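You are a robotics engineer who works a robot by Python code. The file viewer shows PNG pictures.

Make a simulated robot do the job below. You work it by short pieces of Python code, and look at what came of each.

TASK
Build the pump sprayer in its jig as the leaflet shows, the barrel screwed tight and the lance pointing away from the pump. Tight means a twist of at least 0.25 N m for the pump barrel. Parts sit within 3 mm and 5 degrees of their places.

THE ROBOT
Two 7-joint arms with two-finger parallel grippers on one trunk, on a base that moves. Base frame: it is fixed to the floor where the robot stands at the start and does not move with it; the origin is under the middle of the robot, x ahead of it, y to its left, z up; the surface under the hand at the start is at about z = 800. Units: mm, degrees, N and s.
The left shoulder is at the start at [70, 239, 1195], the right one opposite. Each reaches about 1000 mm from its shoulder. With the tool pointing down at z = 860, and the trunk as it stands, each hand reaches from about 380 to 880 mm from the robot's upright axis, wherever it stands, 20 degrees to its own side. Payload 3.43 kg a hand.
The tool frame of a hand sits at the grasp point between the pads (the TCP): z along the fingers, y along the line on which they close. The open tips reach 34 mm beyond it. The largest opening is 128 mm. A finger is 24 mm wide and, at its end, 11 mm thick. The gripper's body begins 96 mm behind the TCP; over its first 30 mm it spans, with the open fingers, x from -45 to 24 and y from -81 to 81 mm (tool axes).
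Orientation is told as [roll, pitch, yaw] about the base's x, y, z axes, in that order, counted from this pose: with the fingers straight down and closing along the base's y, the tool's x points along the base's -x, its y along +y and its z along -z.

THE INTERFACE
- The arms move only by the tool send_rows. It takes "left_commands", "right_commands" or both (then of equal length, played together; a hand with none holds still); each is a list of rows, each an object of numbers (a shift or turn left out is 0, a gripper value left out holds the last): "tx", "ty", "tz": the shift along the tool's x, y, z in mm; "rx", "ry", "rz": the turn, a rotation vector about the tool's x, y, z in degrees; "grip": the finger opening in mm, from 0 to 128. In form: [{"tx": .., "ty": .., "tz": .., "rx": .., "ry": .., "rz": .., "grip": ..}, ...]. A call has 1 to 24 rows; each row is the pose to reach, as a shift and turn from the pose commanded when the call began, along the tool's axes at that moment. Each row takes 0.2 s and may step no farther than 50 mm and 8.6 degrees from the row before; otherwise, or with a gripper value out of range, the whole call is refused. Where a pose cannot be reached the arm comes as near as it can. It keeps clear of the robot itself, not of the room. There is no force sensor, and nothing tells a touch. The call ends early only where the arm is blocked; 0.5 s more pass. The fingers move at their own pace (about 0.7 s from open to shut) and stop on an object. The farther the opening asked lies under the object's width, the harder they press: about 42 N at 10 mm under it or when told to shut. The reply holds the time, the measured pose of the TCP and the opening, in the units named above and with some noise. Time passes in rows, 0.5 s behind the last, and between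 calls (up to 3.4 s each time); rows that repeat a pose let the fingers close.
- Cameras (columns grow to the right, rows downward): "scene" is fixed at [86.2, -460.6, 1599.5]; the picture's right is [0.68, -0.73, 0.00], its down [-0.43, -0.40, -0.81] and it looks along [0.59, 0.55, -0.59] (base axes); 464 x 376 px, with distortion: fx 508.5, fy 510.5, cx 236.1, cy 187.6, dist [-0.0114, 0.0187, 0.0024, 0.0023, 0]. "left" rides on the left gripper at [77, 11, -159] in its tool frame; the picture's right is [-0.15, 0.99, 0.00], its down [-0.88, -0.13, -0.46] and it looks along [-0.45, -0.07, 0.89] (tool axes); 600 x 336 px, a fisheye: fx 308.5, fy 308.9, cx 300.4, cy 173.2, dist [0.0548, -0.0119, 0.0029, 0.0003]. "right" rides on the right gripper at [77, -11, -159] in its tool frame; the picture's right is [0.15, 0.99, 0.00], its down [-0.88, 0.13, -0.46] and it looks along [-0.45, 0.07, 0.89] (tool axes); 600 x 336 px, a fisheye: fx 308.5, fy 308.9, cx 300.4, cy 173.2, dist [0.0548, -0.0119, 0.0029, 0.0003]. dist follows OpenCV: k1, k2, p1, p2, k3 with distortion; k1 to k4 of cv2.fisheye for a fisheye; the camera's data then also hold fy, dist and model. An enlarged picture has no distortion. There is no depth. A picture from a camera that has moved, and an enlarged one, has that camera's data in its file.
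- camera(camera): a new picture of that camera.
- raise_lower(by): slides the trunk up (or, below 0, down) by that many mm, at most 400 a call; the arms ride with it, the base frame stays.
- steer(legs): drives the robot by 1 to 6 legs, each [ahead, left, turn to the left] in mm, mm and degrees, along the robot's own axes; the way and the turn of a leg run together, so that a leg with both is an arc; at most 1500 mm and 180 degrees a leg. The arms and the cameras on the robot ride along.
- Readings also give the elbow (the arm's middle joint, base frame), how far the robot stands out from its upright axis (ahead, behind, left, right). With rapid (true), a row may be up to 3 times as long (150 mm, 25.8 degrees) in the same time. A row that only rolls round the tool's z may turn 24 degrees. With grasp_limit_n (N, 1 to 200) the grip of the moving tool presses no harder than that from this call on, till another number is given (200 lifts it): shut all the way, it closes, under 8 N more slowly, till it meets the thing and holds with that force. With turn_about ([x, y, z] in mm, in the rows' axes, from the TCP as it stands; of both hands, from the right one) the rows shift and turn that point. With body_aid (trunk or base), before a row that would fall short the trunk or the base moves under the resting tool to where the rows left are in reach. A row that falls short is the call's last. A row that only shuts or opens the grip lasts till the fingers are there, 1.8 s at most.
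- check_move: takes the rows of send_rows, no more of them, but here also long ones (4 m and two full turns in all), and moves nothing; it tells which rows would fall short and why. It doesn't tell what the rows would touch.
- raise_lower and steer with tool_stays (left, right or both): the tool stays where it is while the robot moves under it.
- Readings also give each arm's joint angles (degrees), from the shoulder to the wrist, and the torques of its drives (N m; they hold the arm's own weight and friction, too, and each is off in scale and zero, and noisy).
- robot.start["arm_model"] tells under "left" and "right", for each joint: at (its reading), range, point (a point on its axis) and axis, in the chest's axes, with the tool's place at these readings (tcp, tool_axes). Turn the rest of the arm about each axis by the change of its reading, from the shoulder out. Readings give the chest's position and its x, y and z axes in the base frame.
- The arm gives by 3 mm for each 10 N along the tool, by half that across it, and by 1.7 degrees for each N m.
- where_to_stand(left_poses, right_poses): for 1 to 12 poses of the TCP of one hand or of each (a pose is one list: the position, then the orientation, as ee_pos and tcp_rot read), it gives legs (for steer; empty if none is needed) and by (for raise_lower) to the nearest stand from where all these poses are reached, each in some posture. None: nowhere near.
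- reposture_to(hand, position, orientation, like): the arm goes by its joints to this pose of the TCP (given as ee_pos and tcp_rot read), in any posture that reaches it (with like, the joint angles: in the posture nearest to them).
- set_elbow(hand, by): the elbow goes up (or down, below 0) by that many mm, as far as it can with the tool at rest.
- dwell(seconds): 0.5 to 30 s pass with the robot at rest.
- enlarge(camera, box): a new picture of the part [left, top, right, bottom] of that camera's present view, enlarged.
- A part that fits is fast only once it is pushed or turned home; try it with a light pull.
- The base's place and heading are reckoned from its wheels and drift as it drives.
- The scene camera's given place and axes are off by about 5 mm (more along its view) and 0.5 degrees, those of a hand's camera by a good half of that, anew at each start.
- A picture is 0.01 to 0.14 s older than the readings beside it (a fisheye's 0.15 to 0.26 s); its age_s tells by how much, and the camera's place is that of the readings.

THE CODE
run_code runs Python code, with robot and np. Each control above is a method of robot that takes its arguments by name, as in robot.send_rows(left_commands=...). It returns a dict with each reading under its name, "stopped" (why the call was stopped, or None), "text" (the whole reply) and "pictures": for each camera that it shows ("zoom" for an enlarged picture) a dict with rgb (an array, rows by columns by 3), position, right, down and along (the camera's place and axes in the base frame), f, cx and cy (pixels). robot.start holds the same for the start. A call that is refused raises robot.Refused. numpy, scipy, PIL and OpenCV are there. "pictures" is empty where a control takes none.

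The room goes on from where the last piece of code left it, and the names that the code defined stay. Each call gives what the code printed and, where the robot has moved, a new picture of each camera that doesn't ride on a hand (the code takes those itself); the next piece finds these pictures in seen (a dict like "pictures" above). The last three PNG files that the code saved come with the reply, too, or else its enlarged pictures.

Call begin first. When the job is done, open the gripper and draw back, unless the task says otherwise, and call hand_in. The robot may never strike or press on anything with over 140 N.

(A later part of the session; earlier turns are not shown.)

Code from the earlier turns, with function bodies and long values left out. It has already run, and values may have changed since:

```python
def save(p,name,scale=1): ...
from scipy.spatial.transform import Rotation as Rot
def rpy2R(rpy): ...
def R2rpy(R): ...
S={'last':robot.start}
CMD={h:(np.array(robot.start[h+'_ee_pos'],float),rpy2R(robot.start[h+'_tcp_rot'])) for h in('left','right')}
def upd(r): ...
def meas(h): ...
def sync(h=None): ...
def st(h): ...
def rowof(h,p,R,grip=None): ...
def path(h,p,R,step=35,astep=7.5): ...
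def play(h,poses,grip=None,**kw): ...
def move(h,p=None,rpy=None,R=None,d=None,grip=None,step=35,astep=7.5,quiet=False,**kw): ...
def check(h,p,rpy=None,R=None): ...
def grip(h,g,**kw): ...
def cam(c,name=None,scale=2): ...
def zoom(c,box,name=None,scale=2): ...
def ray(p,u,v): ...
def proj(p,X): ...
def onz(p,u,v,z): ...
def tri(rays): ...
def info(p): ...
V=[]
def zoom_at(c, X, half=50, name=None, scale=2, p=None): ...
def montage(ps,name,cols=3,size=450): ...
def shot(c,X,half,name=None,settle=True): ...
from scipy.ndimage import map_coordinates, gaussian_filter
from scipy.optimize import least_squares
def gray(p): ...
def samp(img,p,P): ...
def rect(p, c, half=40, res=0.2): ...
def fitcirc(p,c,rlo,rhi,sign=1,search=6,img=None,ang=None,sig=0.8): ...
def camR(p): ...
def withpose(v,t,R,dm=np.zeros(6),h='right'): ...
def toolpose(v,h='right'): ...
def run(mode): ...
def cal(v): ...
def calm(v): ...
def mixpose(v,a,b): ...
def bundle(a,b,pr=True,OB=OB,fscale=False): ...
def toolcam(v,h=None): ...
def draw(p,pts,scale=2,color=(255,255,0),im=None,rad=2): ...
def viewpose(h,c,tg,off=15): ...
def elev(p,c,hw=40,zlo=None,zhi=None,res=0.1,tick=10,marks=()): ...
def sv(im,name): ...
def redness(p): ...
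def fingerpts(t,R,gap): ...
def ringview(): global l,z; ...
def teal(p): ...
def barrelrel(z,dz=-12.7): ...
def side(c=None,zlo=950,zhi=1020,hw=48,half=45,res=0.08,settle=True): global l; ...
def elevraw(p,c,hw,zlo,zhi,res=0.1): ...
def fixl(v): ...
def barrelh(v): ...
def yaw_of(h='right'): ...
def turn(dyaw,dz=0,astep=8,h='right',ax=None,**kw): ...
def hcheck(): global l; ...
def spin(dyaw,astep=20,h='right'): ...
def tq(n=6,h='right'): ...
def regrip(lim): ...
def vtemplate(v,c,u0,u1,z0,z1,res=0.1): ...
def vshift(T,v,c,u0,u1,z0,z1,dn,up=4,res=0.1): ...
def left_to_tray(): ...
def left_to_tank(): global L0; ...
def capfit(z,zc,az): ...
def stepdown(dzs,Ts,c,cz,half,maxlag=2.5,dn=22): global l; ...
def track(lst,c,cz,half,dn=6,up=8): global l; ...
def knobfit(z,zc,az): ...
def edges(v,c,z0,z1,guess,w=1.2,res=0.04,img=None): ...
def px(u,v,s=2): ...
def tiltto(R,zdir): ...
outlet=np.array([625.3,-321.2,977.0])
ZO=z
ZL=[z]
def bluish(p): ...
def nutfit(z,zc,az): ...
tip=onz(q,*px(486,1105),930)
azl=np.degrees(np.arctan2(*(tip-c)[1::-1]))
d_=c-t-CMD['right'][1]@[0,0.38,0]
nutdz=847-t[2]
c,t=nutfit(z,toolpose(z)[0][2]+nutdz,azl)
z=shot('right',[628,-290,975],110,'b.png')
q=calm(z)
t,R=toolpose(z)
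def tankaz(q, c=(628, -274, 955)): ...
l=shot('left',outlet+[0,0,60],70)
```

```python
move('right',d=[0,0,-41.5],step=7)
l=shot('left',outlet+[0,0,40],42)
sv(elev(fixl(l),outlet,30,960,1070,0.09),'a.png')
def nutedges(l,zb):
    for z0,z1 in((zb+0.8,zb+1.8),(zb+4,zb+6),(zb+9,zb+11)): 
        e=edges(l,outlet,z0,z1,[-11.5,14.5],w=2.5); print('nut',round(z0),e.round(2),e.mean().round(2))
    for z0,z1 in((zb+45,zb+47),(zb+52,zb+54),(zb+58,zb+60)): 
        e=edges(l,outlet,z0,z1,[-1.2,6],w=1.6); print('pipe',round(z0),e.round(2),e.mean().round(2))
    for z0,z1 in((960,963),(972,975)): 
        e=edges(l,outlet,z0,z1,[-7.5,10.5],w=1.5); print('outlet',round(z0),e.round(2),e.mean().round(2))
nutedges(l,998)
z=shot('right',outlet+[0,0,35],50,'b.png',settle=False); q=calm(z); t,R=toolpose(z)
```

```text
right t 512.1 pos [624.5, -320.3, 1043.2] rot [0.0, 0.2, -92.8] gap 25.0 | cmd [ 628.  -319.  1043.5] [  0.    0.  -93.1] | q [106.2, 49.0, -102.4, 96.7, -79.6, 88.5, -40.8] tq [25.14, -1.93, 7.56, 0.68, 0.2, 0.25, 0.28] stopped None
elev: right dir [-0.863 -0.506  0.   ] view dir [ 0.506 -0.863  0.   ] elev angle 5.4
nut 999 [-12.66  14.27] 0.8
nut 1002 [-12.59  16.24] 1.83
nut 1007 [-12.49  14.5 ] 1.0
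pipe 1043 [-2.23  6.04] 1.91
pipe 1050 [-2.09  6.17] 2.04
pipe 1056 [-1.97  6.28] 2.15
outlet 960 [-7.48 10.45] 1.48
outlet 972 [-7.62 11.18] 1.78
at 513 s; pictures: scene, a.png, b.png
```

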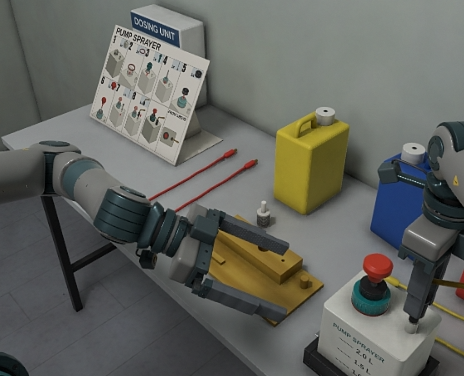

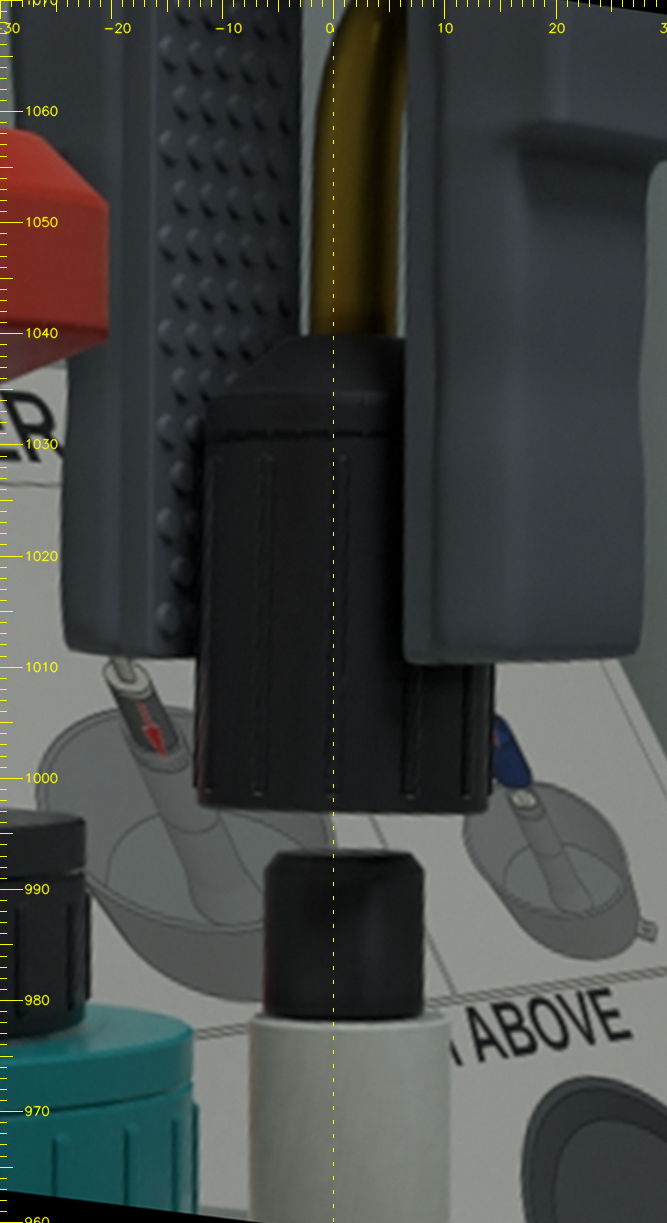

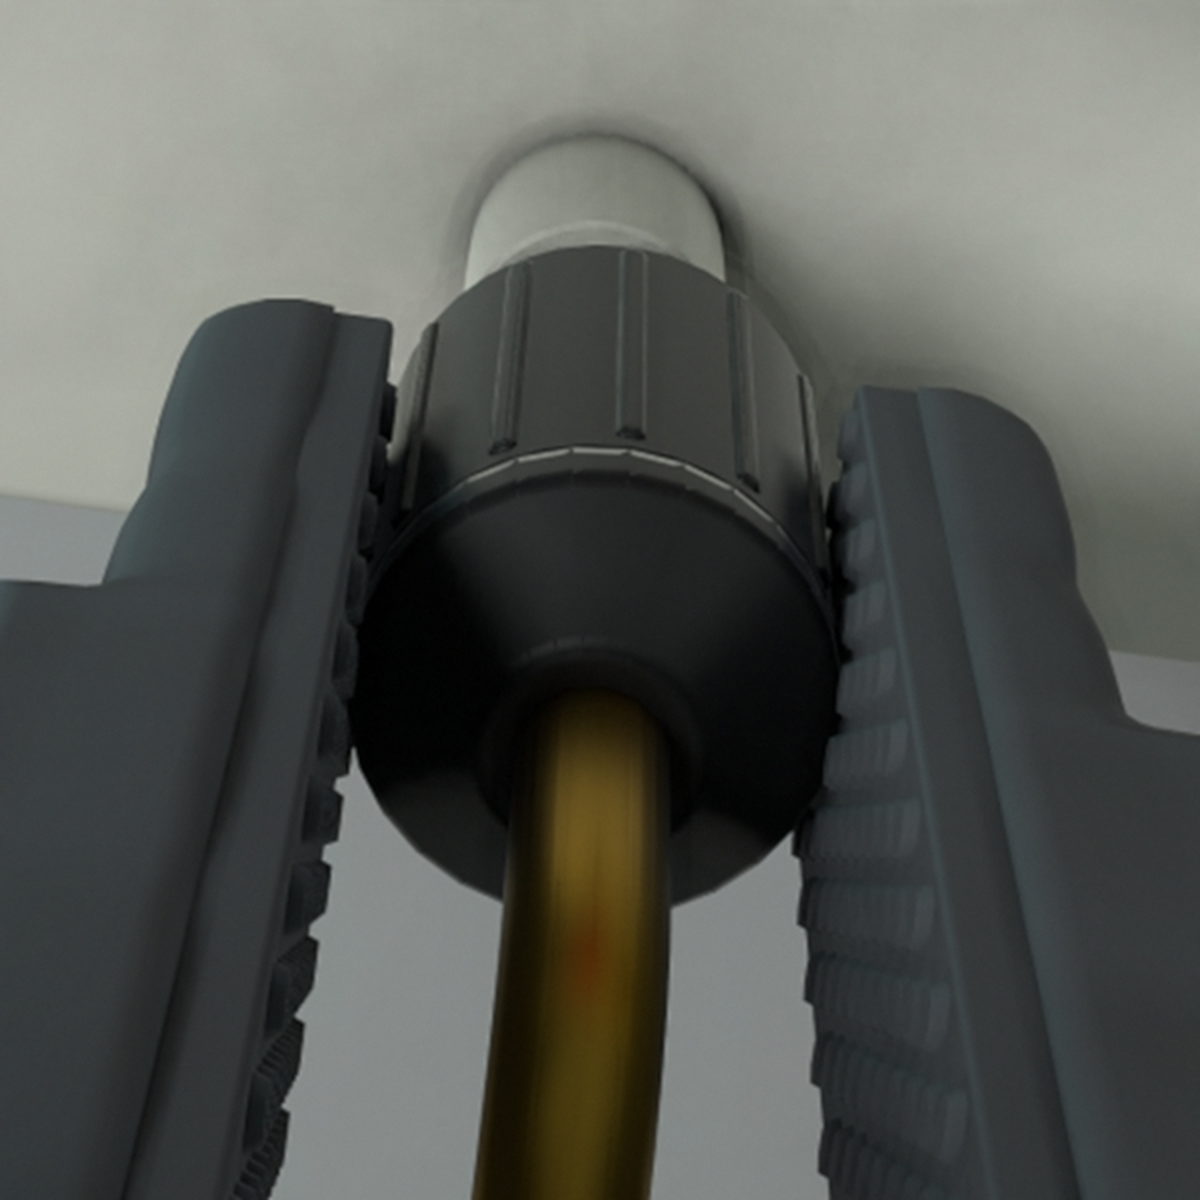

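```python
print(t,R2rpy(R))
def fitpts(q,pts,zz,r=None):
    X=np.array([onz(q,*px(*p),zz) for p in pts])
    if r is None: s=least_squares(lambda x:np.hypot(X[:,0]-x[0],X[:,1]-x[1])-x[2],[t[0],t[1],12]); return s.x.round(2),np.abs(s.fun).max().round(2)
    s=least_squares(lambda x:np.hypot(X[:,0]-x[0],X[:,1]-x[1])-r,[t[0],t[1]]); return s.x.round(2),np.abs(s.fun).max().round(2)
print('bottom',fitpts(q,[(467,290),(533,256),(590,245),(660,254),(724,282),(790,350)],t[2]-48.0,12.8))
print('groove',fitpts(q,[(440,498),(520,457),(590,449),(660,459),(740,495)],t[2]-14.5,12.8))
print('cone base far',fitpts(q,[(358,765),(400,838),(450,877),(497,899),(680,904),(740,876),(795,826)],t[2]-11.0,12.8))
print('outlet base',fitpts(q,[(470,225),(490,178),(540,143),(590,135),(650,146),(700,185),(720,230)],954.6,8.9))
print('outlet top',fitpts(q,[(510,250),(550,226),(595,220),(650,228),(690,255)],976.6,8.9))
print(fitcirc(q,[t[0],t[1],954.6],8.6,9.2,-1,search=3,ang=87+np.arange(-70,71,5)))
```

```text
[ 626.02607837 -319.8042976  1044.34912644] [  0.1451911    0.17292438 -92.80920331]
bottom (array([ 626.71, -319.03]), np.float64(0.08))
groove (array([ 626.34, -319.56]), np.float64(0.08))
cone base far (array([ 626.36, -318.95]), np.float64(0.13))
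outlet base (array([ 625.96, -319.7 ]), np.float64(0.26))
outlet top (array([ 626.32, -319.42]), np.float64(0.08))
(array([ 626.14450287, -320.55693335,  954.6       ]), np.float64(9.145078727051558), 0.027397067893682348)
at 513 s; pictures: none, as the robot has not moved
```

```python
dR=Rot.from_rotvec(np.radians([-1.4,0.5,0])).as_matrix()
p0,Ra=CMD['right']; piv=p0+[0.5,0.7,-48]
move('right',piv+dR@(p0-piv)+[-0.5,-0.5,0],R=dR@Ra)
move('right',d=[0,0,-16],step=3)
l=shot('left',outlet+[0,0,28],40)
sv(elev(fixl(l),outlet,30,955,1055,0.09),'a.png'); nutedges(l,981.3)
z=shot('right',outlet+[0,0,20],50,'b.png',settle=False); q=calm(z); t,R=toolpose(z)
```

```text
right t 513.1 pos [626.4, -318.9, 1043.6] rot [-0.3, -1.4, -93.3] gap 25.0 | cmd [ 627.9 -318.3 1043.5] [ -0.4  -1.4 -93.1] | q [106.5, 48.0, -102.8, 96.5, -80.0, 89.5, -39.6] tq [26.64, -1.77, 6.09, 1.25, 0.16, 0.51, 0.3] stopped None
right t 514.7 pos [627.8, -320.3, 1027.2] rot [-0.3, -1.5, -93.3] gap 25.0 | cmd [ 627.9 -318.3 1027.5] [ -0.4  -1.4 -93.1] | q [105.0, 48.2, -103.1, 96.7, -81.2, 88.3, -39.5] tq [25.94, -1.25, 7.09, -0.24, 0.11, 0.34, 0.32] stopped None
elev: right dir [-0.863 -0.506  0.   ] view dir [ 0.506 -0.863  0.   ] elev angle 5.4
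nut 982 [-12.43  13.94] 0.76
nut 985 [-12.75  14.15] 0.7
nut 990 [-12.76  14.15] 0.69
pipe 1026 [-2.49  4.93] 1.22
pipe 1033 [-2.47  4.85] 1.19
pipe 1039 [-2.42  4.78] 1.18
outlet 960 [-7.47 10.46] 1.49
outlet 972 [-7.58 10.68] 1.55
at 515 s; pictures: scene, a.png, b.png
```

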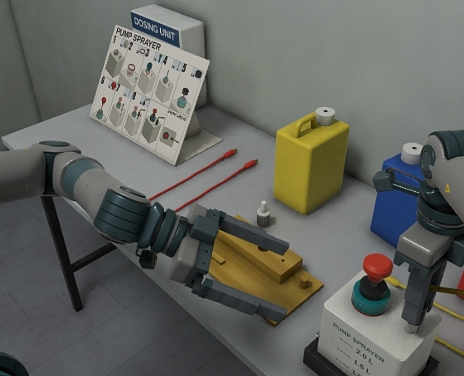

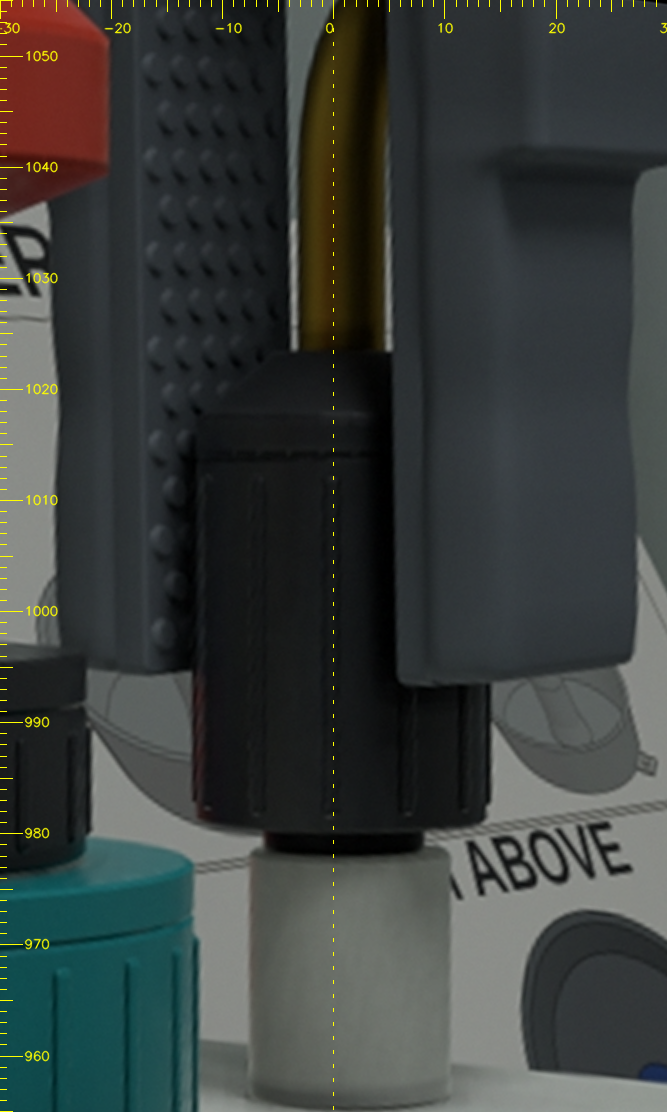

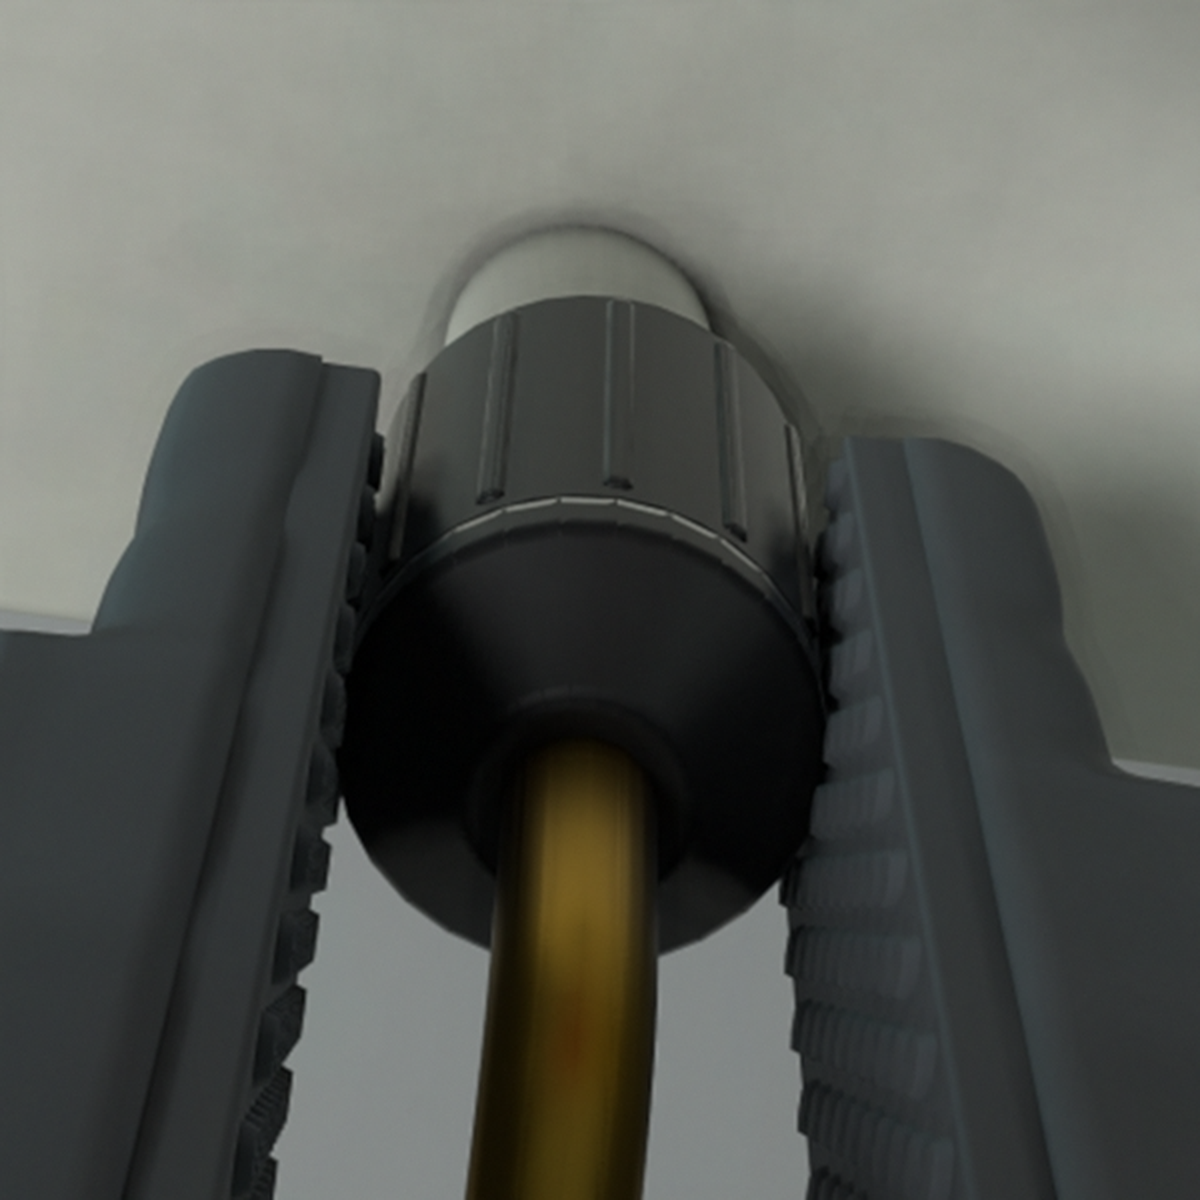

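```python
print('bottom',fitpts(q,[(445,346),(520,306),(578,296),(648,305),(710,332),(778,402)],t[2]-48.0,12.8))
print('outlet base',fitpts(q,[(447,320),(470,270),(520,236),(578,226),(635,237),(685,273),(707,315)],954.6,8.9))
bn=(-8,4,1008,1030); Tn=vtemplate(l,outlet,*bn); bf=(8,29,1034,1048); Tf=vtemplate(l,outlet,*bf); z0=CMD['right'][0][2]
move('right',d=[-0.55,-0.45,0],quiet=True)
stepdown([-1,-3,-3,-3,-3,-3,-2,-2,-2,-2,-2],[(Tn,bn),(Tf,bf)],outlet,1012,48,maxlag=2.8,dn=26)
l=shot('left',outlet+[0,0,20],42,settle=False)
sv(elev(fixl(l),outlet,30,950,1045,0.09),'a.png')
```

```text
bottom (array([ 626.23, -322.85]), np.float64(0.1))
outlet base (array([ 625.03, -322.53]), np.float64(0.19))
cmd -1.0 seen [(-1.2, 1.9, 0.99), (-1.2, 2.0, 0.99)] lag -0.2 [624.1, -320.3, 1025.7] [25.16, -1.94, 7.16, 0.3, 0.28, 0.29, 0.35]
cmd -4.0 seen [(-4.3, 1.6, 0.98), (-4.3, 1.7, 0.99)] lag -0.3 [625.0, -320.2, 1023.3] [25.93, -0.94, 6.84, 0.11, 0.21, 0.39, 0.19]
cmd -7.0 seen [(-6.4, 1.5, 0.99), (-6.6, 1.5, 0.99)] lag 0.6 [625.2, -320.6, 1021.2] [26.56, -2.11, 6.99, 0.66, 0.31, 0.34, 0.15]
cmd -10.0 seen [(-9.9, 1.2, 0.98), (-10.0, 1.3, 0.98)] lag 0.1 [626.0, -319.6, 1018.9] [26.38, -1.37, 7.21, 0.73, 0.2, 0.4, 0.19]
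cmd -13.0 seen [(-13.2, 1.7, 0.98), (-13.5, 1.7, 0.98)] lag -0.2 [624.3, -320.1, 1015.4] [25.62, -2.1, 7.12, 0.32, 0.3, 0.42, 0.19]
cmd -16.0 seen [(-15.9, 1.4, 0.97), (-16.3, 1.3, 0.97)] lag 0.1 [626.4, -320.4, 1012.0] [26.12, -1.2, 7.22, 0.31, 0.14, 0.32, 0.11]
cmd -18.0 seen [(-18.8, 1.2, 0.97), (-19.3, 1.2, 0.97)] lag -0.8 [624.6, -318.5, 1009.2] [26.58, -0.39, 7.29, 0.58, 0.19, 0.33, 0.24]
cmd -20.0 seen [(-20.2, 0.9, 0.96), (-20.8, 0.9, 0.96)] lag -0.2 [625.7, -319.6, 1008.2] [25.88, -1.36, 7.34, 0.47, 0.22, 0.31, 0.21]
cmd -22.0 seen [(-19.8, 0.7, 0.96), (-20.6, 0.7, 0.96)] lag 2.2 [625.5, -319.2, 1008.5] [24.1, -1.74, 5.73, 0.63, 0.49, 0.19, 0.22]
cmd -24.0 seen [(-20.2, 0.4, 0.96), (-21.0, 0.3, 0.96)] lag 3.8 [625.6, -319.3, 1008.5] [22.16, -1.44, 5.51, 0.32, 0.12, -0.06, 0.15]
elev: right dir [-0.863 -0.506  0.   ] view dir [ 0.506 -0.863  0.   ] elev angle 5.4
at 529 s; pictures: scene, a.png
```

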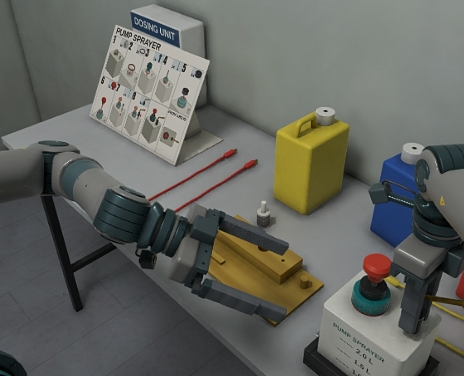

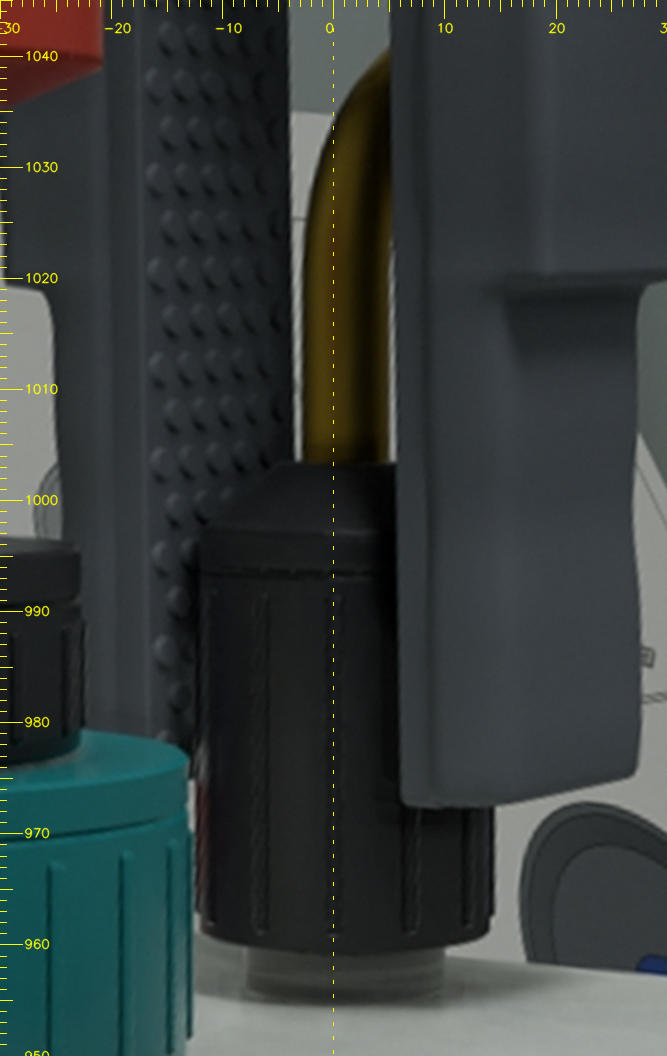

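```python
bn=(-10,4,990,1008); bo=(-28,-14,962,982)
l=shot('left',outlet+[0,0,5],32,settle=False); Tn=vtemplate(l,outlet,*bn); To=vtemplate(l,outlet,*bo)
ims=[]
for dz in (-3,4.5,2.5,1.2,1.2):
    move('right',d=[0,0,dz],step=1,quiet=True); track([(Tn,bn),(To,bo)],outlet,982,32)
    ims.append(elev(fixl(l),outlet,25,948,1008,0.1))
sv(np.hstack([ims[0],ims[2],ims[4]]),'a.png')
```

```text
cmd z 1000.5 [(0.0, -0.3, 0.99), (0.0, -0.3, 0.99)] [625.6, -319.2, 1008.5] [16.9, -2.78, 2.98, 1.98, 0.63, -0.69, 0.31] 25.0
elev: right dir [-0.863 -0.506  0.   ] view dir [ 0.506 -0.863  0.   ] elev angle 5.4
cmd z 1005.0 [(0.1, 0.2, 0.99), (0.0, 0.2, 0.99)] [625.2, -319.5, 1008.0] [22.55, -1.11, 5.79, 0.64, 0.47, 0.01, 0.19] 25.0
elev: right dir [-0.863 -0.506  0.   ] view dir [ 0.506 -0.863  0.   ] elev angle 5.4
cmd z 1007.5 [(0.3, 0.8, 0.99), (0.5, 1.0, 0.99)] [623.6, -319.5, 1008.1] [25.15, -0.45, 6.24, -0.21, 0.2, 0.58, 0.36] 25.0
elev: right dir [-0.863 -0.506  0.   ] view dir [ 0.506 -0.863  0.   ] elev angle 5.4
cmd z 1008.7 [(0.8, 1.1, 0.98), (1.4, 1.4, 0.98)] [625.1, -322.0, 1009.6] [28.59, -1.52, 7.99, 0.1, 0.36, 0.32, 0.24] 25.0
elev: right dir [-0.863 -0.506  0.   ] view dir [ 0.506 -0.863  0.   ] elev angle 5.4
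cmd z 1009.9 [(1.7, 1.0, 0.98), (2.3, 1.3, 0.98)] [624.6, -320.8, 1009.0] [27.88, -1.17, 7.81, 0.75, 0.34, 0.32, 0.08] 25.0
elev: right dir [-0.863 -0.506  0.   ] view dir [ 0.506 -0.863  0.   ] elev angle 5.4
at 535 s; pictures: scene, a.png
```

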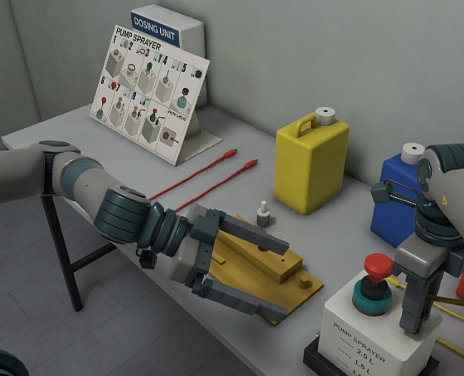

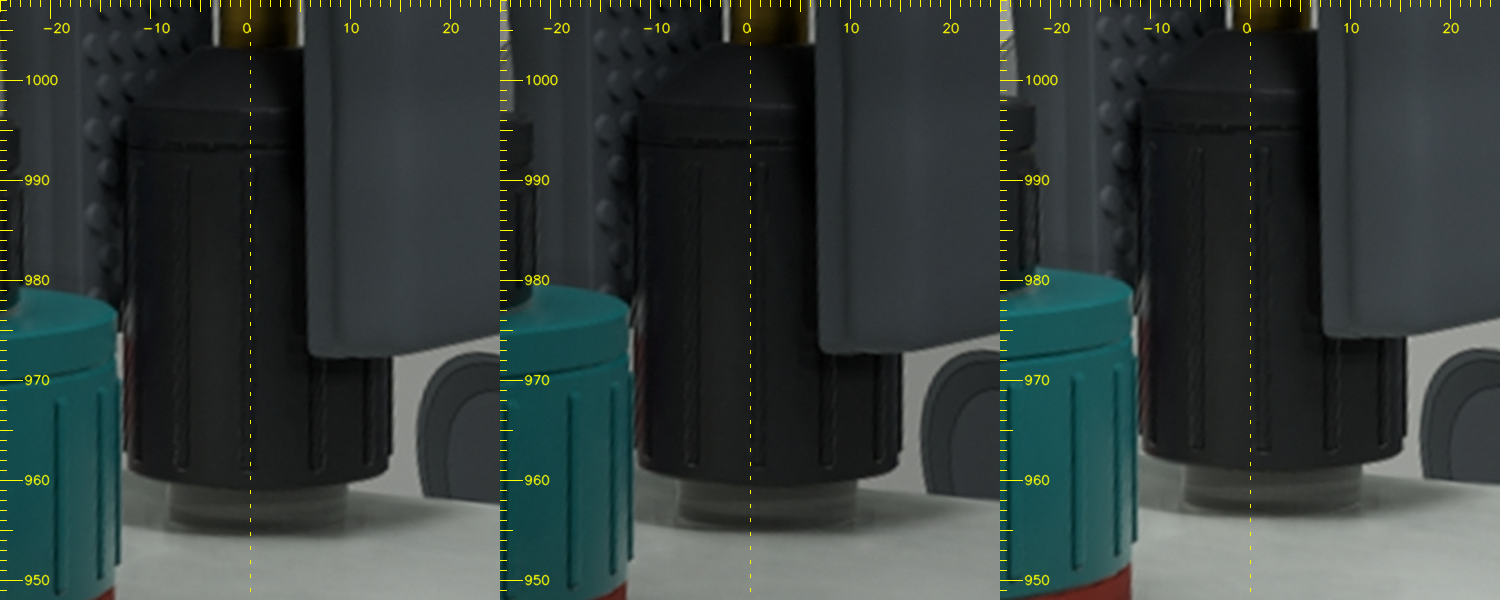

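```python
print(CMD['right'] if not hasattr(CMD['right'],'shape') else CMD['right'])
move('right',d=[0,0,-4],step=0.8)
move('right',d=[0,0,1],step=0.8)
grip('right',42)
print(S['last']['text'][:1500])
v=cam('left','l_after_open.png')
v2=cam('right','r_after_open.png')
```

```text
(array([ 627.36892569, -318.77700807, 1009.90530914]), array([[ 0.0539703 ,  0.99850442, -0.00872567],
       [ 0.99823283, -0.05416912, -0.02443187],
       [-0.02486799, -0.00739165, -0.99966342]]))
right t 536.3 pos [623.9, -319.7, 1008.0] rot [-0.1, -1.7, -93.5] gap 25.0 | cmd [ 627.4 -318.8 1005.9] [ -0.4  -1.4 -93.1] | q [103.4, 48.5, -104.0, 97.7, -82.8, 86.2, -38.7] tq [23.63, -0.76, 6.35, 0.4, 0.48, 0.14, 0.02] stopped None
right t 536.7 pos [623.9, -319.7, 1007.9] rot [-0.1, -1.7, -93.5] gap 25.0 | cmd [ 627.4 -318.8 1006.9] [ -0.4  -1.4 -93.1] | q [103.3, 48.5, -104.0, 97.7, -82.8, 86.2, -38.8] tq [23.44, -1.38, 5.68, 0.44, 0.45, 0.04, 0.03] stopped None
right t 537.3 pos [625.0, -320.8, 1006.8] rot [-0.3, -1.6, -92.9] gap 41.7 | cmd [ 627.4 -318.8 1006.9] [ -0.4  -1.4 -93.1] | q [103.2, 48.5, -104.0, 97.7, -82.9, 86.1, -39.3] tq [25.46, -1.15, 6.91, 0.51, 0.31, 0.41, 0.2] stopped None
time_s: 537.3
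left_ee_pos: [516.9, -119.3, 1019.6]
left_tcp_rot: [0.0, -65.2, -53.1]
left_finger_gap: 128.0
left_joint angles: [62.8, 22.7, -77.5, 133.0, -159.7, 65.8, -124.9]
left_joint torques: [23.0, -1.66, 9.5, 3.44, -0.97, -0.59, -0.02]
left_elbow: [436.7, 375.6, 1029.5]
right_ee_pos: [625.0, -320.8, 1006.8]
right_tcp_rot: [-0.3, -1.6, -92.9]
right_finger_gap: 41.7
right_joint angles: [103.2, 48.5, -104.0, 97.7, -82.9, 86.1, -39.3]
right_joint torques: [25.46, -1.15, 6.91, 0.51, 0.31, 0.41, 0.2]
right_elbow: [370.0, -539.4, 1269.3]
right joints allow a turn about the tool's z of: [210.0, -130.0]
trunk travel left (down, up): [-686.0, 254.0]
robot x, y, heading: [2.1, -3.0, -0.2]
stands out: [692.0, 299.0, 449.0, 621.0]
chest position: [4.5, -1.8, 1208.5]
chest axes: [[1.0, 0.0001, -0.0043], [-0.0001, 1.0, 0.001], [0.0043, -0.001, 1.0]]
at 537 s; pictures: scene, l_after_open.png, r_after_open.png
```

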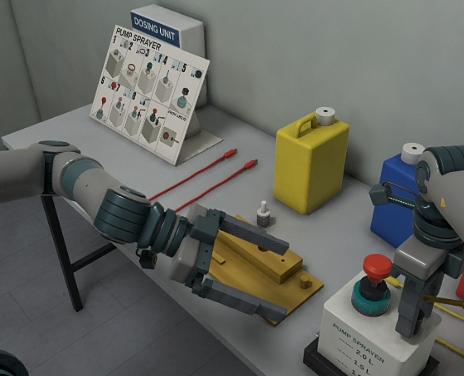

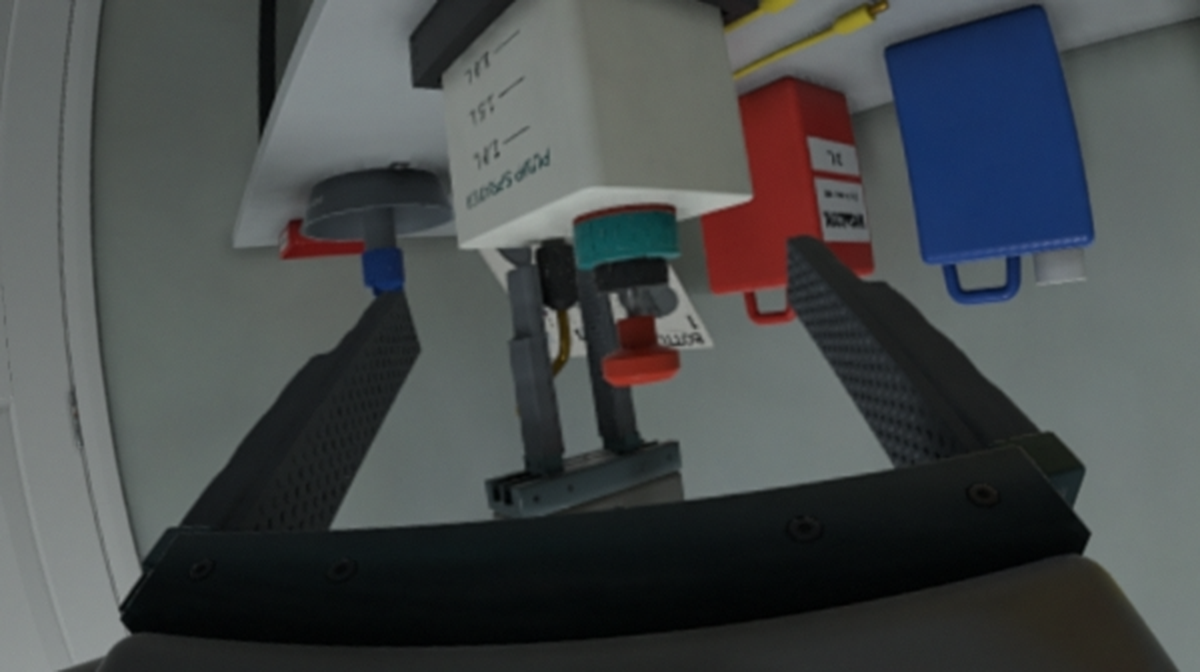

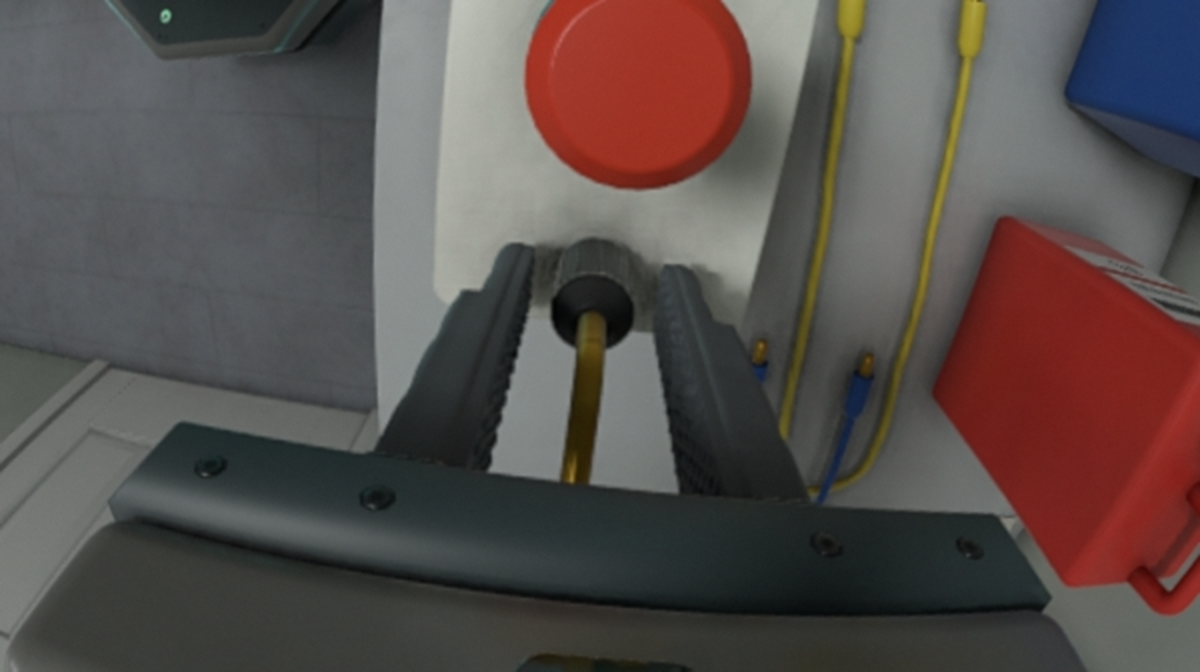

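```python
grip('right',60)
move('right',d=[0,0,60],step=6)
v2=cam('right','r_up1.png')
move('right',d=[0,0,90],step=10)
v3=cam('right','r_up2.png')
v=cam('left','l_up2.png')
```

```text
right t 537.9 pos [625.0, -319.7, 1007.6] rot [-0.1, -1.5, -93.0] gap 59.9 | cmd [ 627.4 -318.8 1006.9] [ -0.4  -1.4 -93.1] | q [103.3, 48.5, -103.9, 97.7, -82.8, 86.2, -39.3] tq [26.84, -1.23, 6.68, 0.08, 0.14, 0.4, 0.36] stopped None
right t 540.5 pos [626.2, -321.0, 1068.1] rot [-0.1, -1.5, -93.0] gap 59.9 | cmd [ 627.4 -318.8 1066.9] [ -0.4  -1.4 -93.1] | q [108.9, 47.9, -103.0, 95.8, -78.4, 91.1, -40.6] tq [26.66, -3.15, 5.83, 0.51, 0.24, 0.32, 0.27] stopped None
right t 542.8 pos [625.5, -320.7, 1157.5] rot [-0.1, -1.5, -93.0] gap 59.9 | cmd [ 627.4 -318.8 1156.9] [ -0.4  -1.4 -93.1] | q [114.9, 45.8, -99.2, 90.8, -73.6, 99.8, -42.4] tq [25.67, -3.9, 6.66, -1.14, 0.24, 0.45, 0.19] stopped None
at 543 s; pictures: scene, r_up1.png, r_up2.png, l_up2.png
```

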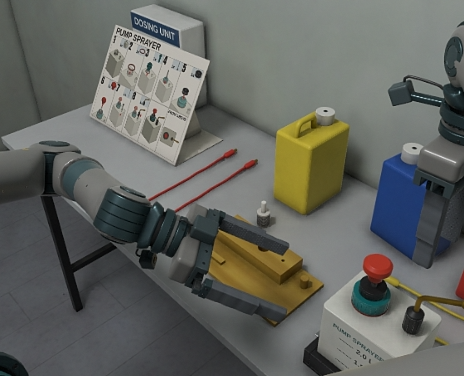

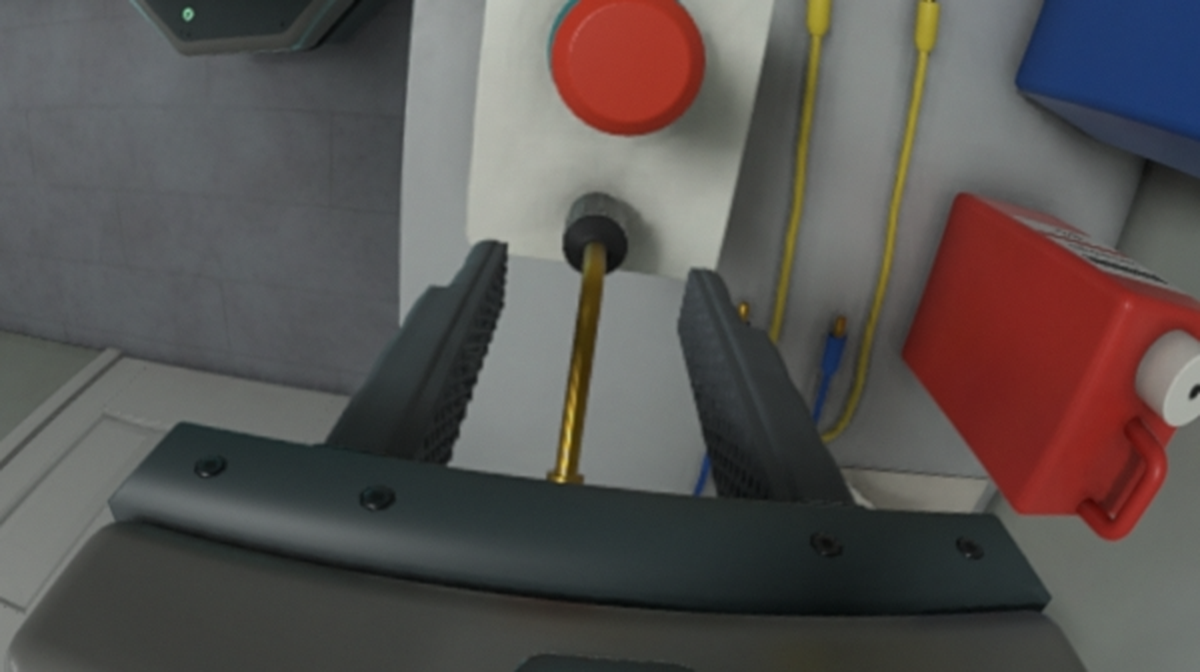

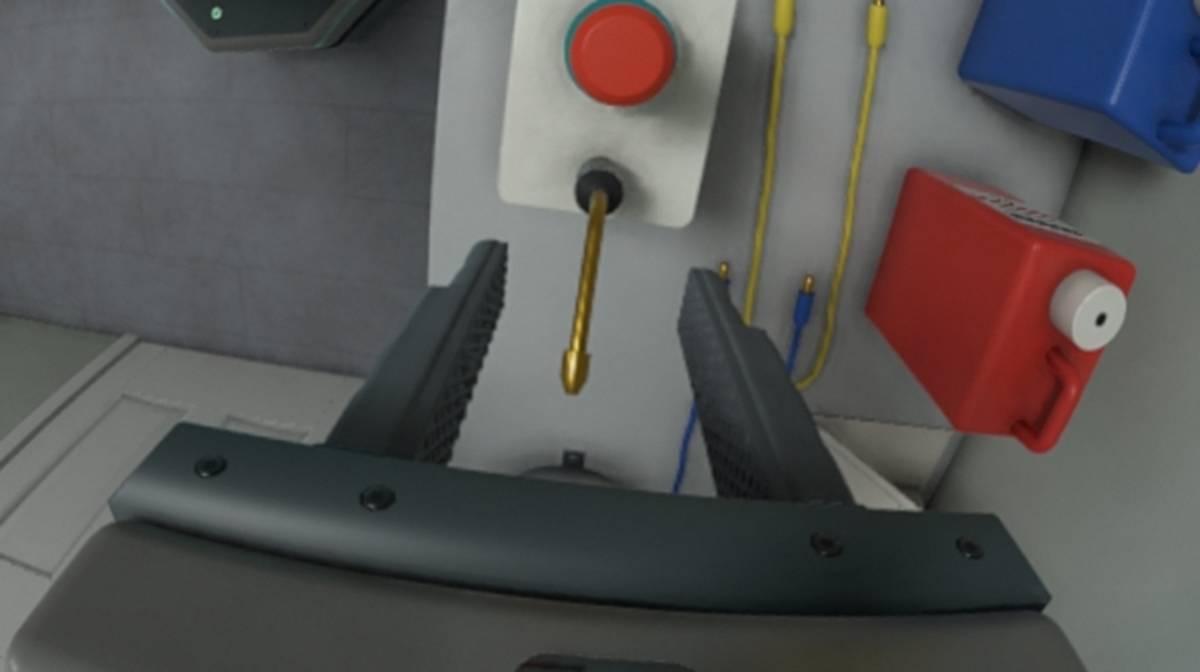

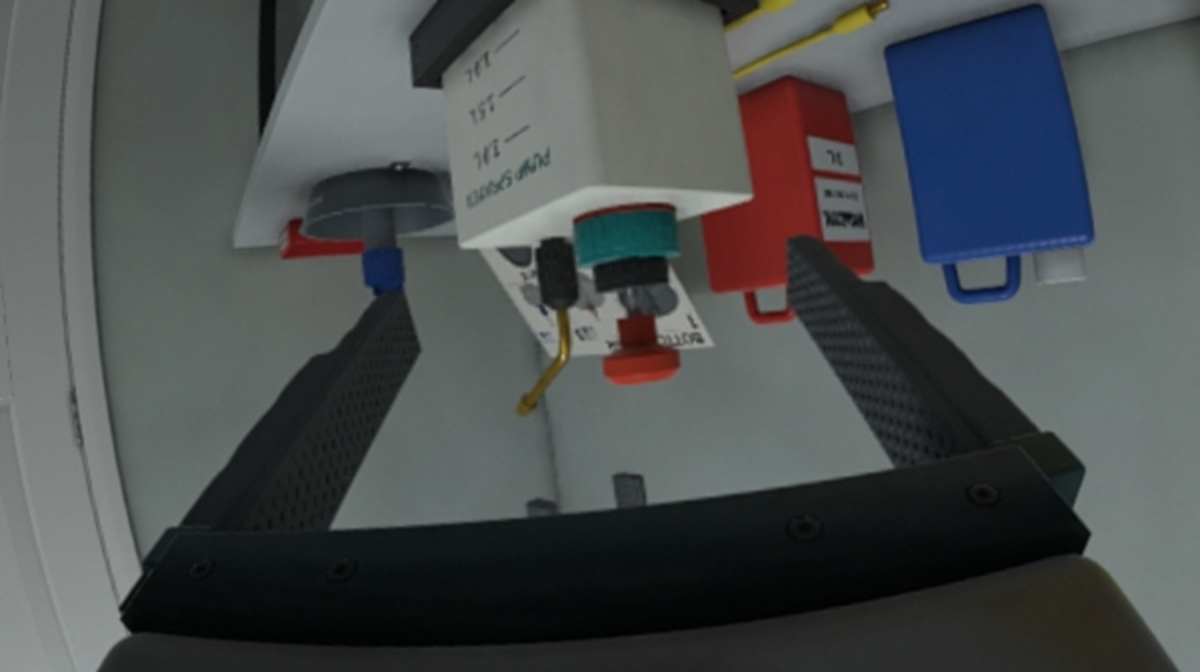

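```python
import inspect
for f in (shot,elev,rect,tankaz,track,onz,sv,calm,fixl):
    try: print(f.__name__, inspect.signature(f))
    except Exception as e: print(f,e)
zt=shot('right',[625,-320,1030],130)
q=calm(zt)
try: print('tankaz',tankaz(q))
except Exception as e: print('err',e)
im=rect(q,[625,-320,1040],120,0.25)
sv(im,'top_final.png')
zl=shot('left',[627,-290,1020],90)
im2=elev(fixl(zl),[627,-290,1020],90,950,1100,0.2)
sv(im2,'side_final.png')
try: print(track([(Tn,bn),(To,bo)],outlet,982,32))
except Exception as e: print('err',e)
```

```text
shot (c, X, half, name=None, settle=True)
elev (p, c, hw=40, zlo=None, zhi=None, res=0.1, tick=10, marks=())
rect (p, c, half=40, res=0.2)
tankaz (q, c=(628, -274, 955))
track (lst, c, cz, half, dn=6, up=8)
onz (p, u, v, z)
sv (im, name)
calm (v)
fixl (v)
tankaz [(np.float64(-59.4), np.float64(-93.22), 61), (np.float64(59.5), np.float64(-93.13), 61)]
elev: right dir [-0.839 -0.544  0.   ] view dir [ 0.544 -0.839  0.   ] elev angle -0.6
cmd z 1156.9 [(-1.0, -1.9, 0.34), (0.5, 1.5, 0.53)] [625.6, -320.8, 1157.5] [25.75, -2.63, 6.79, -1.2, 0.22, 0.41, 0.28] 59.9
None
at 544 s; pictures: scene, top_final.png, side_final.png
```

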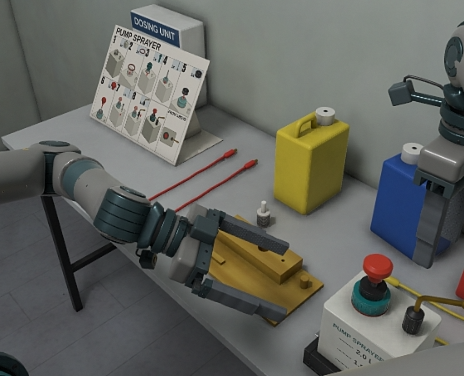

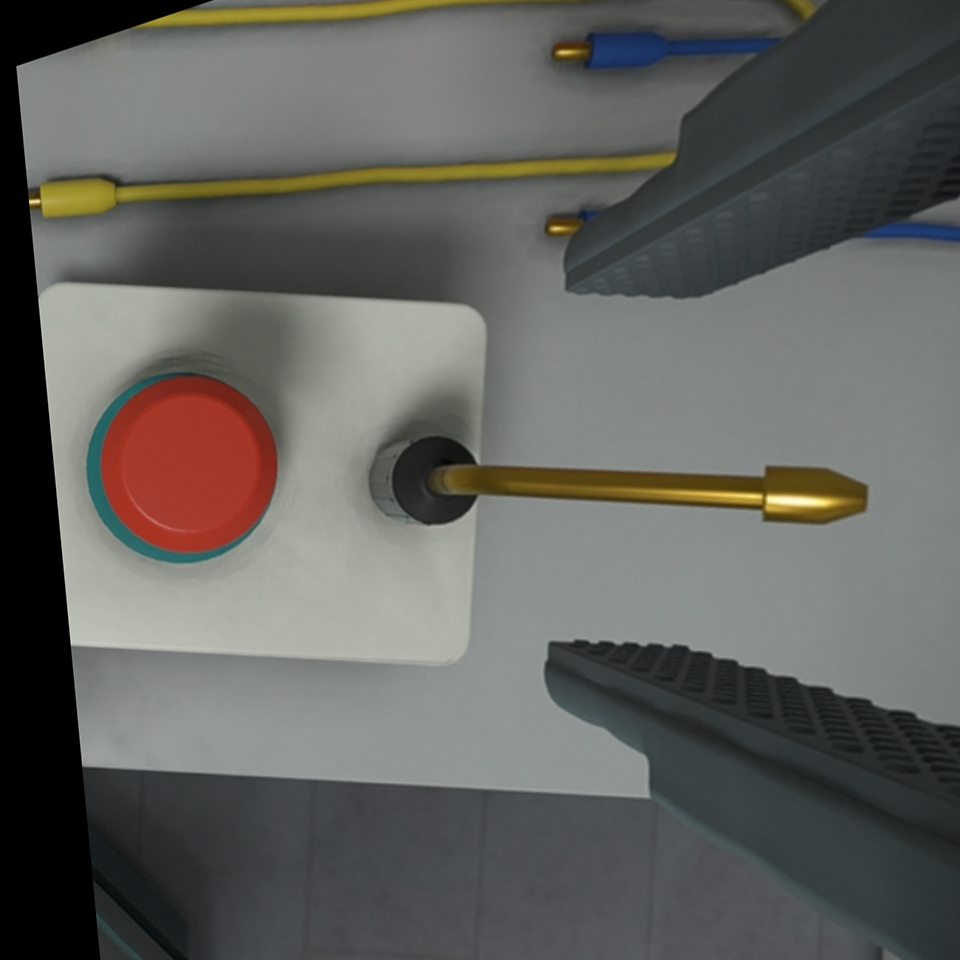

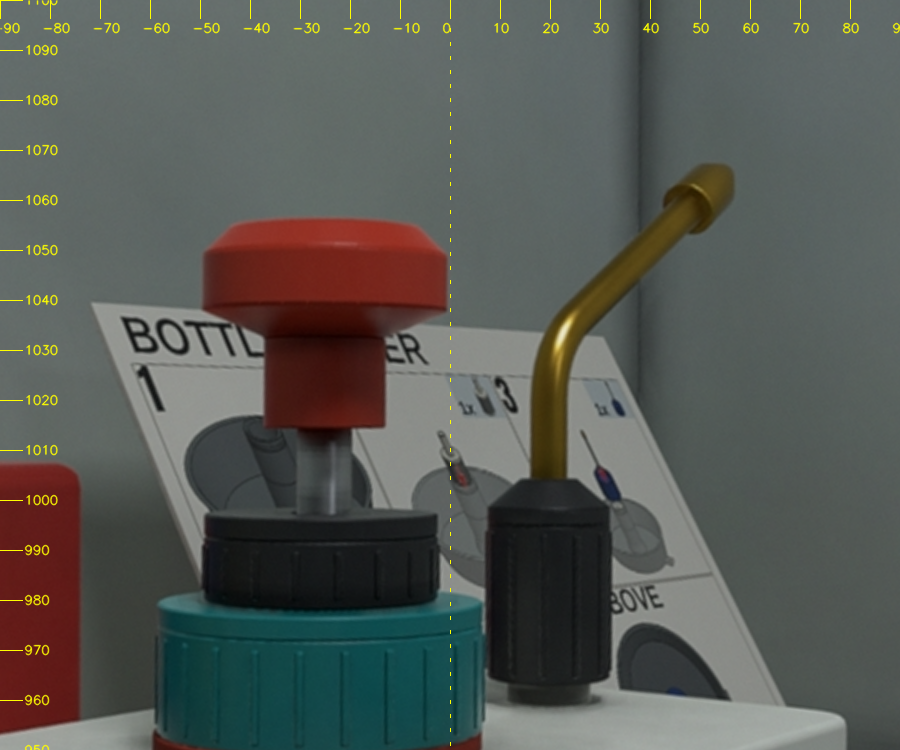

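```python
z1=zoom('scene',[85,60,205,170],'leaf_final.png')
z2=zoom('scene',[290,240,464,376],'tank_final.png')
zl=shot('left',[627,-285,975],55)
im2=elev(fixl(zl),[627,-285,975],60,930,1030,0.125)
sv(im2,'side_final2.png')
```

```text
elev: right dir [-0.835 -0.55   0.   ] view dir [ 0.55  -0.835  0.   ] elev angle 6.1
at 545 s; pictures: scene, leaf_final.png, tank_final.png, side_final2.png
```

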